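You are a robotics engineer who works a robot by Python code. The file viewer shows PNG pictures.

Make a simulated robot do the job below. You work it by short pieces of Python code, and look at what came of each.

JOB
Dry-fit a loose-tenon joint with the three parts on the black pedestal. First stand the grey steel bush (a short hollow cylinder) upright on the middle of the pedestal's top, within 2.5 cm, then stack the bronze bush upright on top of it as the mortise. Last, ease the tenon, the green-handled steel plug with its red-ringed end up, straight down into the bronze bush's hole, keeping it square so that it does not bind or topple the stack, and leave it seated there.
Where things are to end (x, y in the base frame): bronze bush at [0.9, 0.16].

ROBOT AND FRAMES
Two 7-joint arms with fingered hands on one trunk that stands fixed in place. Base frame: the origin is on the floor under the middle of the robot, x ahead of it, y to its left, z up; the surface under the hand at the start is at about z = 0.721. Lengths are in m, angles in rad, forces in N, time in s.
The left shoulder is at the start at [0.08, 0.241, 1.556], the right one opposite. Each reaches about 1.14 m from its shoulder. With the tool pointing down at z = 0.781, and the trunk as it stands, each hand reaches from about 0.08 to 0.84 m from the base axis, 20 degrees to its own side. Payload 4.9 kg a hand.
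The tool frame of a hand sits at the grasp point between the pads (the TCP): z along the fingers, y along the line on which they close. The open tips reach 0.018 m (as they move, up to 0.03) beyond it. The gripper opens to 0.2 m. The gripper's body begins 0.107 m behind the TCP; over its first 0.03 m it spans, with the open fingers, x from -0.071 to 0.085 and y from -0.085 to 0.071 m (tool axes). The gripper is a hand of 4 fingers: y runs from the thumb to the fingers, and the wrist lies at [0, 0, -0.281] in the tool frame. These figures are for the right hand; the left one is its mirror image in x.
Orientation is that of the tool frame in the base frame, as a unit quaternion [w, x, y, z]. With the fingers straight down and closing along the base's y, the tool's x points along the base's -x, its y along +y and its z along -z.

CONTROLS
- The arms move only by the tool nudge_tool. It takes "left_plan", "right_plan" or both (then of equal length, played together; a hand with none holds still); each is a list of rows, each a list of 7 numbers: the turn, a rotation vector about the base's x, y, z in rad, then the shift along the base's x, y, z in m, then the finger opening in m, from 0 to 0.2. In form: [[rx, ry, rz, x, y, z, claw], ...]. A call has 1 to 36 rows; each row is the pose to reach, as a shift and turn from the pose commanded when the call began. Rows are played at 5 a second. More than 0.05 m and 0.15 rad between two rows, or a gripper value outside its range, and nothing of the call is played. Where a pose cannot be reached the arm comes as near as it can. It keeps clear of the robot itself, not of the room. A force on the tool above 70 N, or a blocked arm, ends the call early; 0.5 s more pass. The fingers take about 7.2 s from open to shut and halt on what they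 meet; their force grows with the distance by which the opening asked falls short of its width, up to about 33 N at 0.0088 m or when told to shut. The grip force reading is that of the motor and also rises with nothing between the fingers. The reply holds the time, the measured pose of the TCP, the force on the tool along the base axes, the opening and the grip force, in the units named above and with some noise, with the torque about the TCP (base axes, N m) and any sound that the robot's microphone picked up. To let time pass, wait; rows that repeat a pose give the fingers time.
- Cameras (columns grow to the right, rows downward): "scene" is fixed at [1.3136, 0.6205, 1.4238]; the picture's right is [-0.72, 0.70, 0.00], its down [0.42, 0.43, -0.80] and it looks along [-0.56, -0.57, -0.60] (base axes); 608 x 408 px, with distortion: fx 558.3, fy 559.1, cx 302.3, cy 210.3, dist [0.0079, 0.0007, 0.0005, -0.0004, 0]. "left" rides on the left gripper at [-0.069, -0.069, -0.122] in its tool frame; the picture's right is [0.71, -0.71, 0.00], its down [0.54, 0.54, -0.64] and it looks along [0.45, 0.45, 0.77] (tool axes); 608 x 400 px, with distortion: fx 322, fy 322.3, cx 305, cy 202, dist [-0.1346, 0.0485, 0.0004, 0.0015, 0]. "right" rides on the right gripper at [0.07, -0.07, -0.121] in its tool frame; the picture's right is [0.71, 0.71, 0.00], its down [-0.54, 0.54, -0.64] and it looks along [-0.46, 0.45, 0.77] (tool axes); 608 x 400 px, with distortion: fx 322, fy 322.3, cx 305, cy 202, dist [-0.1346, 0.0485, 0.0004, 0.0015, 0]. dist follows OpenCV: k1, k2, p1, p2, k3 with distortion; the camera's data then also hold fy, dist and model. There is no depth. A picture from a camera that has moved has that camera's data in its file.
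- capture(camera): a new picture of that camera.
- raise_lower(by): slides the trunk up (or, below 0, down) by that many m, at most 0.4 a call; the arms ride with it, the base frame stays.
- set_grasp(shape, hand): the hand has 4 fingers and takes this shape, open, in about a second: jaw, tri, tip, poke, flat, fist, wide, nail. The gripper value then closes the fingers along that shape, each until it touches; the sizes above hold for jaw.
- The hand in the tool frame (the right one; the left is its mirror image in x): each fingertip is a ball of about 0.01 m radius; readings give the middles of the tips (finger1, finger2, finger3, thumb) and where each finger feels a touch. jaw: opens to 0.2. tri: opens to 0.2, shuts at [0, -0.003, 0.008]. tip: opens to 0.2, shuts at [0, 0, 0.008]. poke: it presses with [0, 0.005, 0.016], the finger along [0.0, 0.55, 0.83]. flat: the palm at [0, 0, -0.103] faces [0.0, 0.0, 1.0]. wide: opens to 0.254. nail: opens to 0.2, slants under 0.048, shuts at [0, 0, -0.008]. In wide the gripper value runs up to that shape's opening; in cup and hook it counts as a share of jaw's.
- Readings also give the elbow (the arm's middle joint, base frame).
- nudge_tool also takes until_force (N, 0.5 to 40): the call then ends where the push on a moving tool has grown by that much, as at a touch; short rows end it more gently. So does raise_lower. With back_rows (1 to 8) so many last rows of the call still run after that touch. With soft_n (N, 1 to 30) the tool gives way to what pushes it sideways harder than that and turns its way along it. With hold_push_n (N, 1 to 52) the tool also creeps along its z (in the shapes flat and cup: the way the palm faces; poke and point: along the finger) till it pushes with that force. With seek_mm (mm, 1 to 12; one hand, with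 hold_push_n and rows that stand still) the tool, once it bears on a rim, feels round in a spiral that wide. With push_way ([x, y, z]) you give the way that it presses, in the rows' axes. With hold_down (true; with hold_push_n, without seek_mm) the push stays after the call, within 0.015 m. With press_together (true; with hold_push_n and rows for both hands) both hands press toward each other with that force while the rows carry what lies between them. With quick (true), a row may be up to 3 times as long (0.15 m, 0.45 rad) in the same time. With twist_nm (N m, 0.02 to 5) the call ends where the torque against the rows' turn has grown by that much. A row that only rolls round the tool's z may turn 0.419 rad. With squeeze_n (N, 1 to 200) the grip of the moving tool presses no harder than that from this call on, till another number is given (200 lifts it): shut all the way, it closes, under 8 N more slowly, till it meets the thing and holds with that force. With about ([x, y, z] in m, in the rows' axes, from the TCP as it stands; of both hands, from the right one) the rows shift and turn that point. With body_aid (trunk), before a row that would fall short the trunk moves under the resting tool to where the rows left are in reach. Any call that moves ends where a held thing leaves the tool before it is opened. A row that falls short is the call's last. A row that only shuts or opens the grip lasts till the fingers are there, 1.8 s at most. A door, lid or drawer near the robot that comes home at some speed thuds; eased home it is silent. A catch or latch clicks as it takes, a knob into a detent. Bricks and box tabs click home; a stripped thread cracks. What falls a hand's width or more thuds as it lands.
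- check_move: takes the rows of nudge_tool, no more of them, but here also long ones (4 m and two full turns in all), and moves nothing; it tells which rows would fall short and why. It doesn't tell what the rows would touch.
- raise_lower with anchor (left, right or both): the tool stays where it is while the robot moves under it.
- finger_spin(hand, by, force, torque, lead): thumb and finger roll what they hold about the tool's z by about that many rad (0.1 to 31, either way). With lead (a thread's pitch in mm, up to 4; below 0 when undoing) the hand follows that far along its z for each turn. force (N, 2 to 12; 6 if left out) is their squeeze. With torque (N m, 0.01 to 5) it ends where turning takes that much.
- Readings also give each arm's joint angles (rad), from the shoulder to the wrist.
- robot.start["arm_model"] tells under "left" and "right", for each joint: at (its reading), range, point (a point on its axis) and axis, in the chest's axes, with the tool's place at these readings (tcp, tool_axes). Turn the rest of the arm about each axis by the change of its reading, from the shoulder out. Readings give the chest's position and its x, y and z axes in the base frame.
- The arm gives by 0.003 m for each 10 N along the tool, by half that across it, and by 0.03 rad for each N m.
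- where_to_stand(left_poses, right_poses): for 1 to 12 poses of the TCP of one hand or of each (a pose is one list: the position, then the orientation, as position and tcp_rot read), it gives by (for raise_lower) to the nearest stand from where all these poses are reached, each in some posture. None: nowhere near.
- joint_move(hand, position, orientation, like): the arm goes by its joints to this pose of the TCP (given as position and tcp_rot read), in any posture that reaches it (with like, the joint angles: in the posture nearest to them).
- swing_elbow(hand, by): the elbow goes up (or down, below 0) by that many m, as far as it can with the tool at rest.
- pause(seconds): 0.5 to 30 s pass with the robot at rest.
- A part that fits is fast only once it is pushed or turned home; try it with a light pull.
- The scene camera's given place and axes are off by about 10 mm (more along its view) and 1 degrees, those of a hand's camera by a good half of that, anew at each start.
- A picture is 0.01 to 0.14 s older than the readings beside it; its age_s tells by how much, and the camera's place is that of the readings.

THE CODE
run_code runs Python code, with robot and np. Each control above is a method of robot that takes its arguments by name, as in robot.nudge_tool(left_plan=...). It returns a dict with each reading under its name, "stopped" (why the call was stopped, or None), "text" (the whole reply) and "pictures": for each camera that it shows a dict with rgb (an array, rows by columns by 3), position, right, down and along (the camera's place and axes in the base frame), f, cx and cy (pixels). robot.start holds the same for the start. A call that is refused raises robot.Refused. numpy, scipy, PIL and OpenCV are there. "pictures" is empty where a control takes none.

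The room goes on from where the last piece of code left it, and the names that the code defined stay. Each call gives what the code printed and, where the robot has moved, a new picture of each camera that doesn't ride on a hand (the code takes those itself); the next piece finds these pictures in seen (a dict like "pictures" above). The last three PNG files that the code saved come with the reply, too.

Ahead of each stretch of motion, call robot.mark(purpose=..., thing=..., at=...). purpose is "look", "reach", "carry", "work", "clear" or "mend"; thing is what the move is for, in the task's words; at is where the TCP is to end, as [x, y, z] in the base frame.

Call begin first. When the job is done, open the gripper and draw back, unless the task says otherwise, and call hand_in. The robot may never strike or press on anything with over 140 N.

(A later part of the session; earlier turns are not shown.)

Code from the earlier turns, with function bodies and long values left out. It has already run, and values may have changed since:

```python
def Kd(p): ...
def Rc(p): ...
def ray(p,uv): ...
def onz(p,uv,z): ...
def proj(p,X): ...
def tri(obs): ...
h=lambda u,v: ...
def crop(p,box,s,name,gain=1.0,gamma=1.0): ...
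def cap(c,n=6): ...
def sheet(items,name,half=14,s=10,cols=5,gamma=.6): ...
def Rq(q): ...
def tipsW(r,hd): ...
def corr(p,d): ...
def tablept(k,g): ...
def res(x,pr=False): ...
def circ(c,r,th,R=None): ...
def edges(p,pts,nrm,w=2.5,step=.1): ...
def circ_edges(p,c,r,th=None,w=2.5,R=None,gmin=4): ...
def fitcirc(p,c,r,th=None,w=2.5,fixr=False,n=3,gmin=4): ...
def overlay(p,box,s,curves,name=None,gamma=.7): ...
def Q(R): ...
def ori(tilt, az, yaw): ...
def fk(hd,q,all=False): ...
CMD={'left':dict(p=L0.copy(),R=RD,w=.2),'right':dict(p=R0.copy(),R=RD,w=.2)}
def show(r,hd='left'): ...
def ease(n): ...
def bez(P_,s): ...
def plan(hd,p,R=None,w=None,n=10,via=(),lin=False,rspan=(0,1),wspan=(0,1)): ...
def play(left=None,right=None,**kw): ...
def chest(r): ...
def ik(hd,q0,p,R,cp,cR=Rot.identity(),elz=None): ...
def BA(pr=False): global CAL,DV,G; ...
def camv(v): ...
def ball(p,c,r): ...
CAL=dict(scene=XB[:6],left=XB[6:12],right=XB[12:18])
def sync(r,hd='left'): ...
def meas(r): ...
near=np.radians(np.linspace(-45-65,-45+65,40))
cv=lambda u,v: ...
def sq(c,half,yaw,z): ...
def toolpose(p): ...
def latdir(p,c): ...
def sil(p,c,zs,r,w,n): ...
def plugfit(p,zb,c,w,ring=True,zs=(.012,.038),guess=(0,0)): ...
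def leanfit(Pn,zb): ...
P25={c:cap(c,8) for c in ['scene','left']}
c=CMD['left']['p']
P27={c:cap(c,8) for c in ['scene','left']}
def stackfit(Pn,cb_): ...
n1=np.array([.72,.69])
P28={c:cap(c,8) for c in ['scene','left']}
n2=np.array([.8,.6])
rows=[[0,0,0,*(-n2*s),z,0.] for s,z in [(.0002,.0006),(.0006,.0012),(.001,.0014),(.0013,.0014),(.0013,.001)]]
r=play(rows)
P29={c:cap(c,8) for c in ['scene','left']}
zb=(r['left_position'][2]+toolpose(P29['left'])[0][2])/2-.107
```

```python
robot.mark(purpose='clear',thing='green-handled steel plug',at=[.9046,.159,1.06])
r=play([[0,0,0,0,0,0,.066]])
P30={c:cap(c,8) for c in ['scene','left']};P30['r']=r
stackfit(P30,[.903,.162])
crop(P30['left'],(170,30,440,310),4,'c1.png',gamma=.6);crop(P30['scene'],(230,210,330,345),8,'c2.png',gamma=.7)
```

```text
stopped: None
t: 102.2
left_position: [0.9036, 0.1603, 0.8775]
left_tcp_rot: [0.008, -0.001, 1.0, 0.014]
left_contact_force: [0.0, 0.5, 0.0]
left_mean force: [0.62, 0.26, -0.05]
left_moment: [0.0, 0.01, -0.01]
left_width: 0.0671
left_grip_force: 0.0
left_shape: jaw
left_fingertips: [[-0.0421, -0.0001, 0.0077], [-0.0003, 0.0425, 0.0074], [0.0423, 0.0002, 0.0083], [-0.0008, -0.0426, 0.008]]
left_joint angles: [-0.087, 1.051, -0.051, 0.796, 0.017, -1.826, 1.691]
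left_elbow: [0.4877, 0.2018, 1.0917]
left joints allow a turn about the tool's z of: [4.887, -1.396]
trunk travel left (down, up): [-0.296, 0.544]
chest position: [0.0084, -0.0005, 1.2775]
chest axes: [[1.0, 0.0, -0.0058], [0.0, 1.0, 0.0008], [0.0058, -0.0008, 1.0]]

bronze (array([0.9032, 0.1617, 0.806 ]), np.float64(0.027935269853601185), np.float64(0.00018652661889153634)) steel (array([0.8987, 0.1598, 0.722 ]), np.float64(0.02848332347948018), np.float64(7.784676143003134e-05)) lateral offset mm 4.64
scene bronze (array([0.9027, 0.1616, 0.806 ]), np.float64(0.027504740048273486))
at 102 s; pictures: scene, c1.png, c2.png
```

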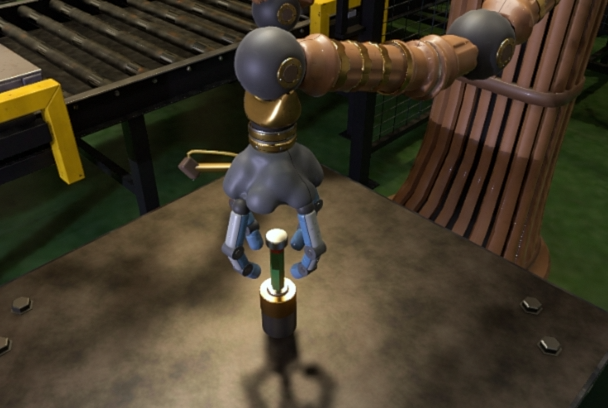

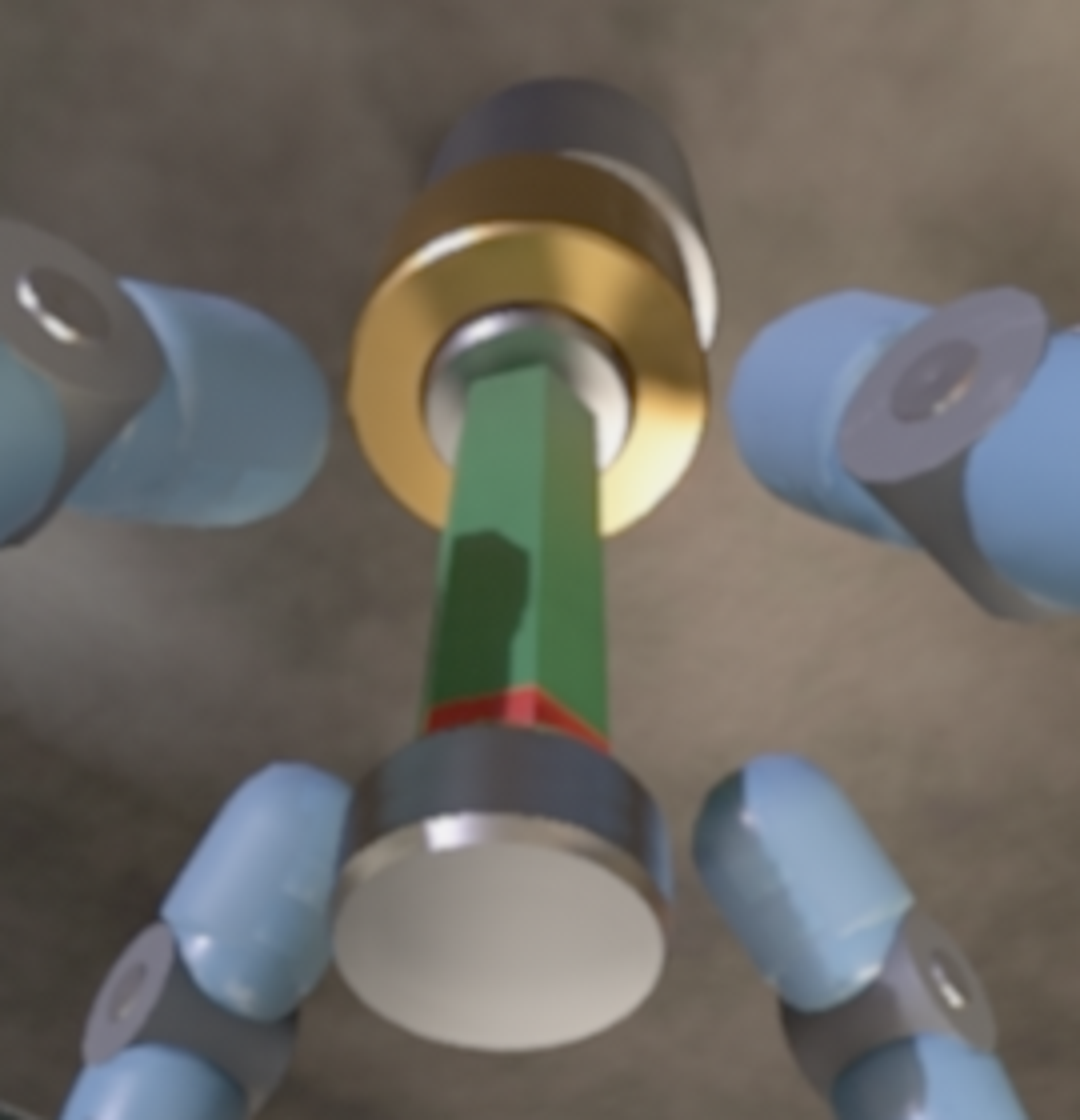

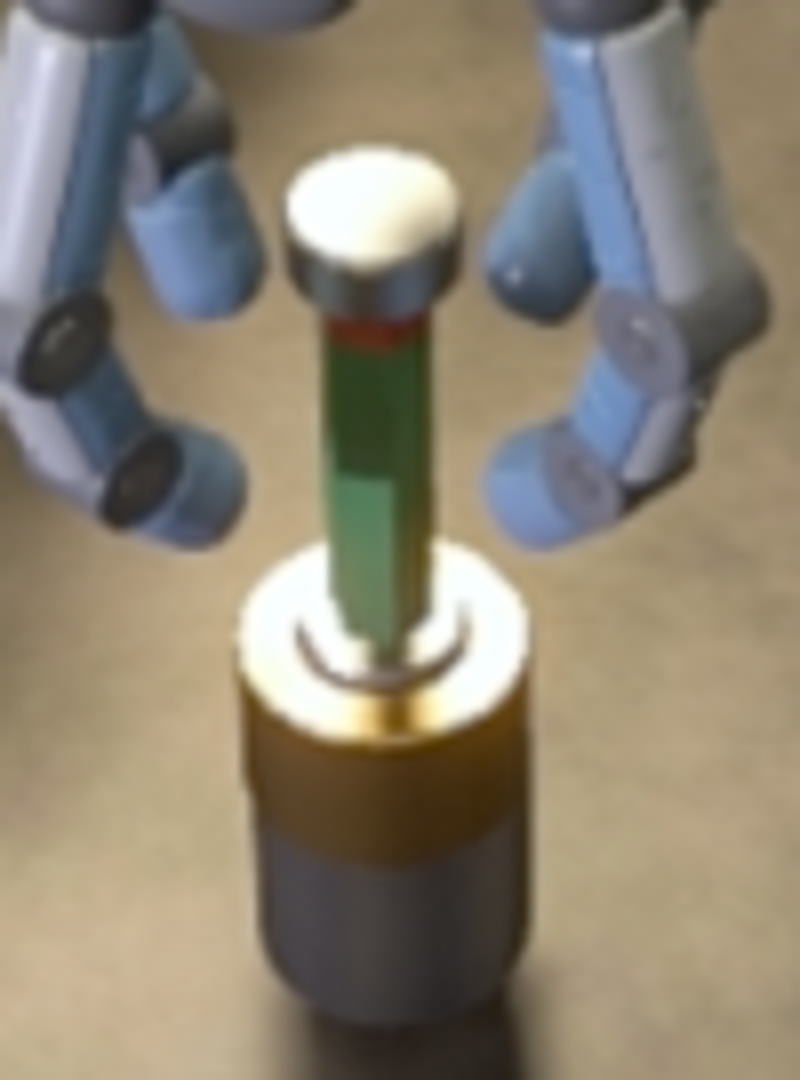

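```python
robot.mark(purpose='clear',thing='green-handled steel plug',at=[.904,.160,1.078])
r=robot.raise_lower(by=.2);show(r)
P31={c:cap(c,8) for c in ['scene','left']};P31['r']=r
for Pn in (P30,P31):
    S=corr(Pn['scene'],CAL['scene']);print('cap',fitcirc(S,[.903,.1616,.912],.0152,w=3)[:2])
stackfit(P31,[.903,.162])
q=corr(P31['left'],CAL['left']);print('cap by hand camera',fitcirc(q,[.903,.1616,.912],.0152,w=3)[:2])
crop(P31['left'],(230,0,380,150),6,'c1.png',gamma=.6);crop(P31['scene'],(230,210,330,345),8,'c2.png',gamma=.7)
```

```text
stopped: None
t: 105.2
left_position: [0.9037, 0.1599, 1.0765]
left_tcp_rot: [0.008, -0.001, 1.0, 0.014]
left_contact_force: [0.8, 0.3, -0.3]
left_moment: [-0.01, -0.05, -0.01]
left_width: 0.067
left_grip_force: 0.0
left_shape: jaw
left_fingertips: [[-0.0421, -0.0001, 0.0077], [-0.0003, 0.0425, 0.0074], [0.0423, 0.0002, 0.0083], [-0.0008, -0.0426, 0.008]]
left_joint angles: [-0.089, 1.047, -0.049, 0.799, 0.014, -1.827, 1.689]
left_elbow: [0.4864, 0.2041, 1.2877]
trunk travel left (down, up): [-0.496, 0.344]
chest position: [0.0091, -0.0018, 1.477]
chest axes: [[1.0, 0.0, -0.006], [0.0, 1.0, 0.0009], [0.006, -0.0009, 1.0]]

cap (array([0.9029, 0.1622, 0.912 ]), np.float64(0.015250094176936967))
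cap (array([0.9029, 0.1624, 0.912 ]), np.float64(0.015615206055688408))
bronze (array([0.9038, 0.1589, 0.806 ]), np.float64(0.027936729073351343), np.float64(0.0002241439272572688)) steel (array([0.9059, 0.1525, 0.722 ]), np.float64(0.019543856030438414), np.float64(0.0004067930197779665)) lateral offset mm 2.72
scene bronze (array([0.9028, 0.1615, 0.806 ]), np.float64(0.027634493545888626))
cap by hand camera (array([0.9027, 0.1607, 0.912 ]), np.float64(0.01512350184786023))
at 105 s; pictures: scene, c1.png, c2.png
```

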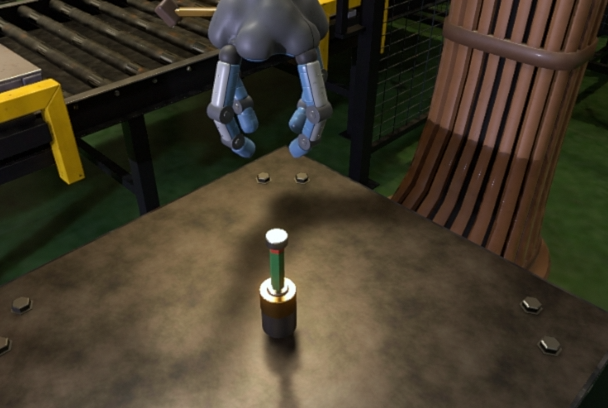

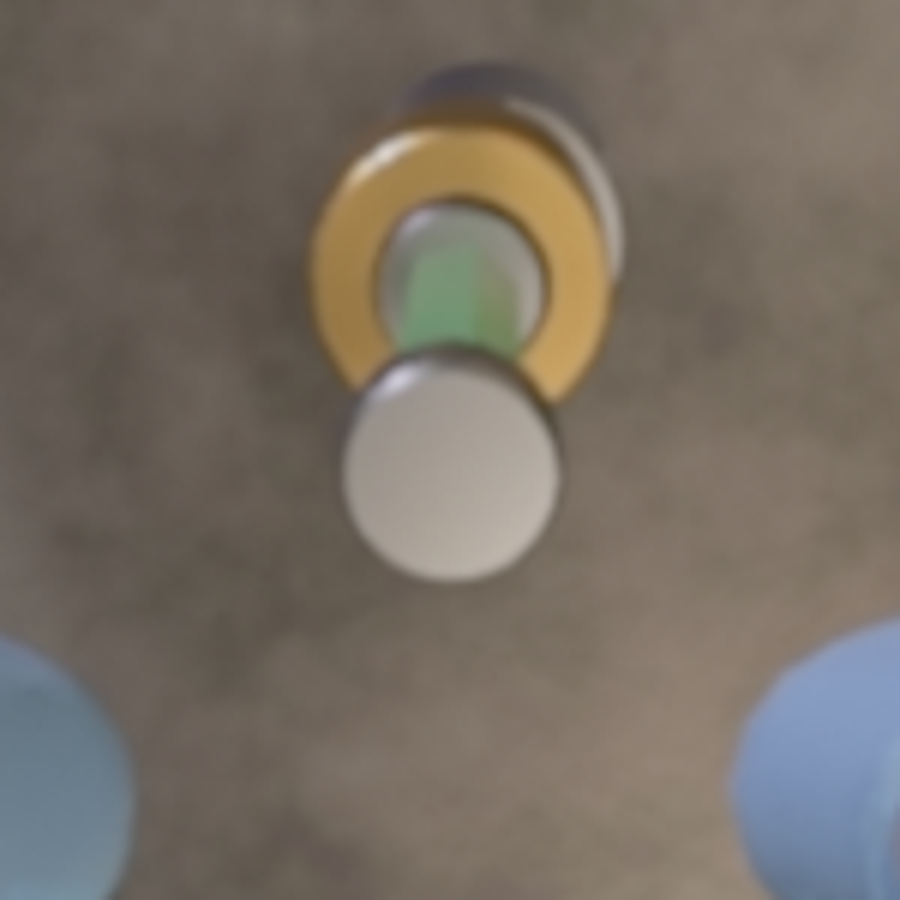

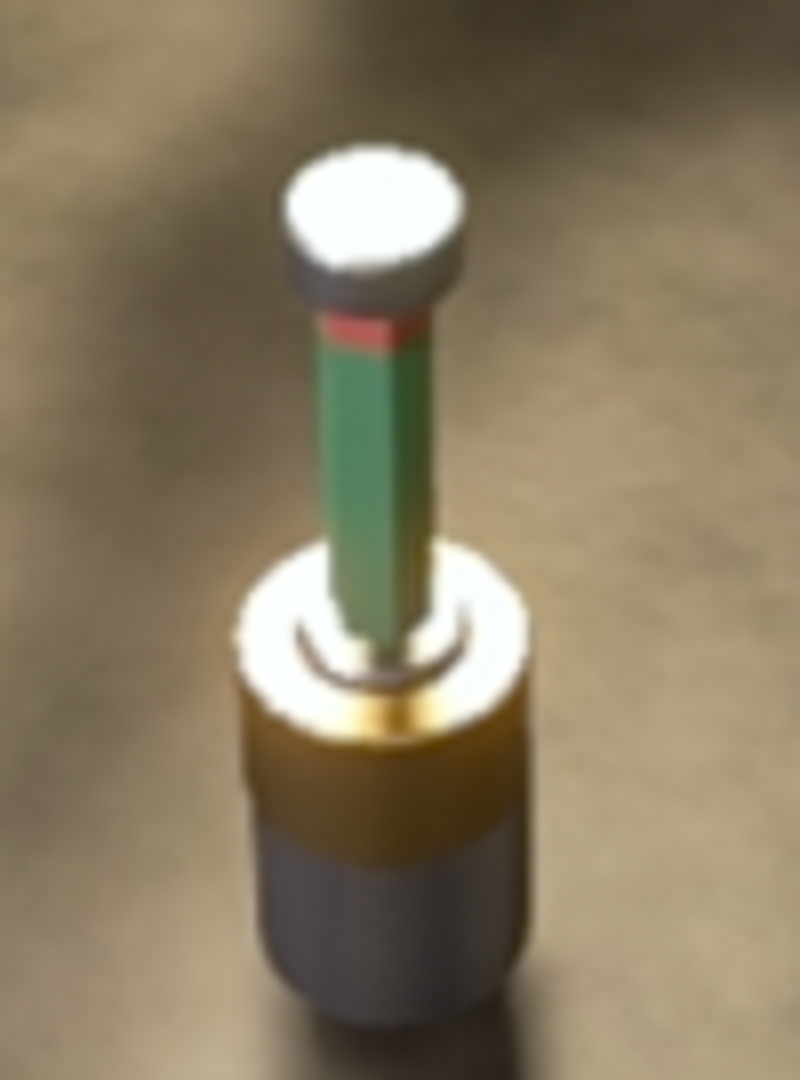

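Request:
hand_in()

```text
Handed in.
```

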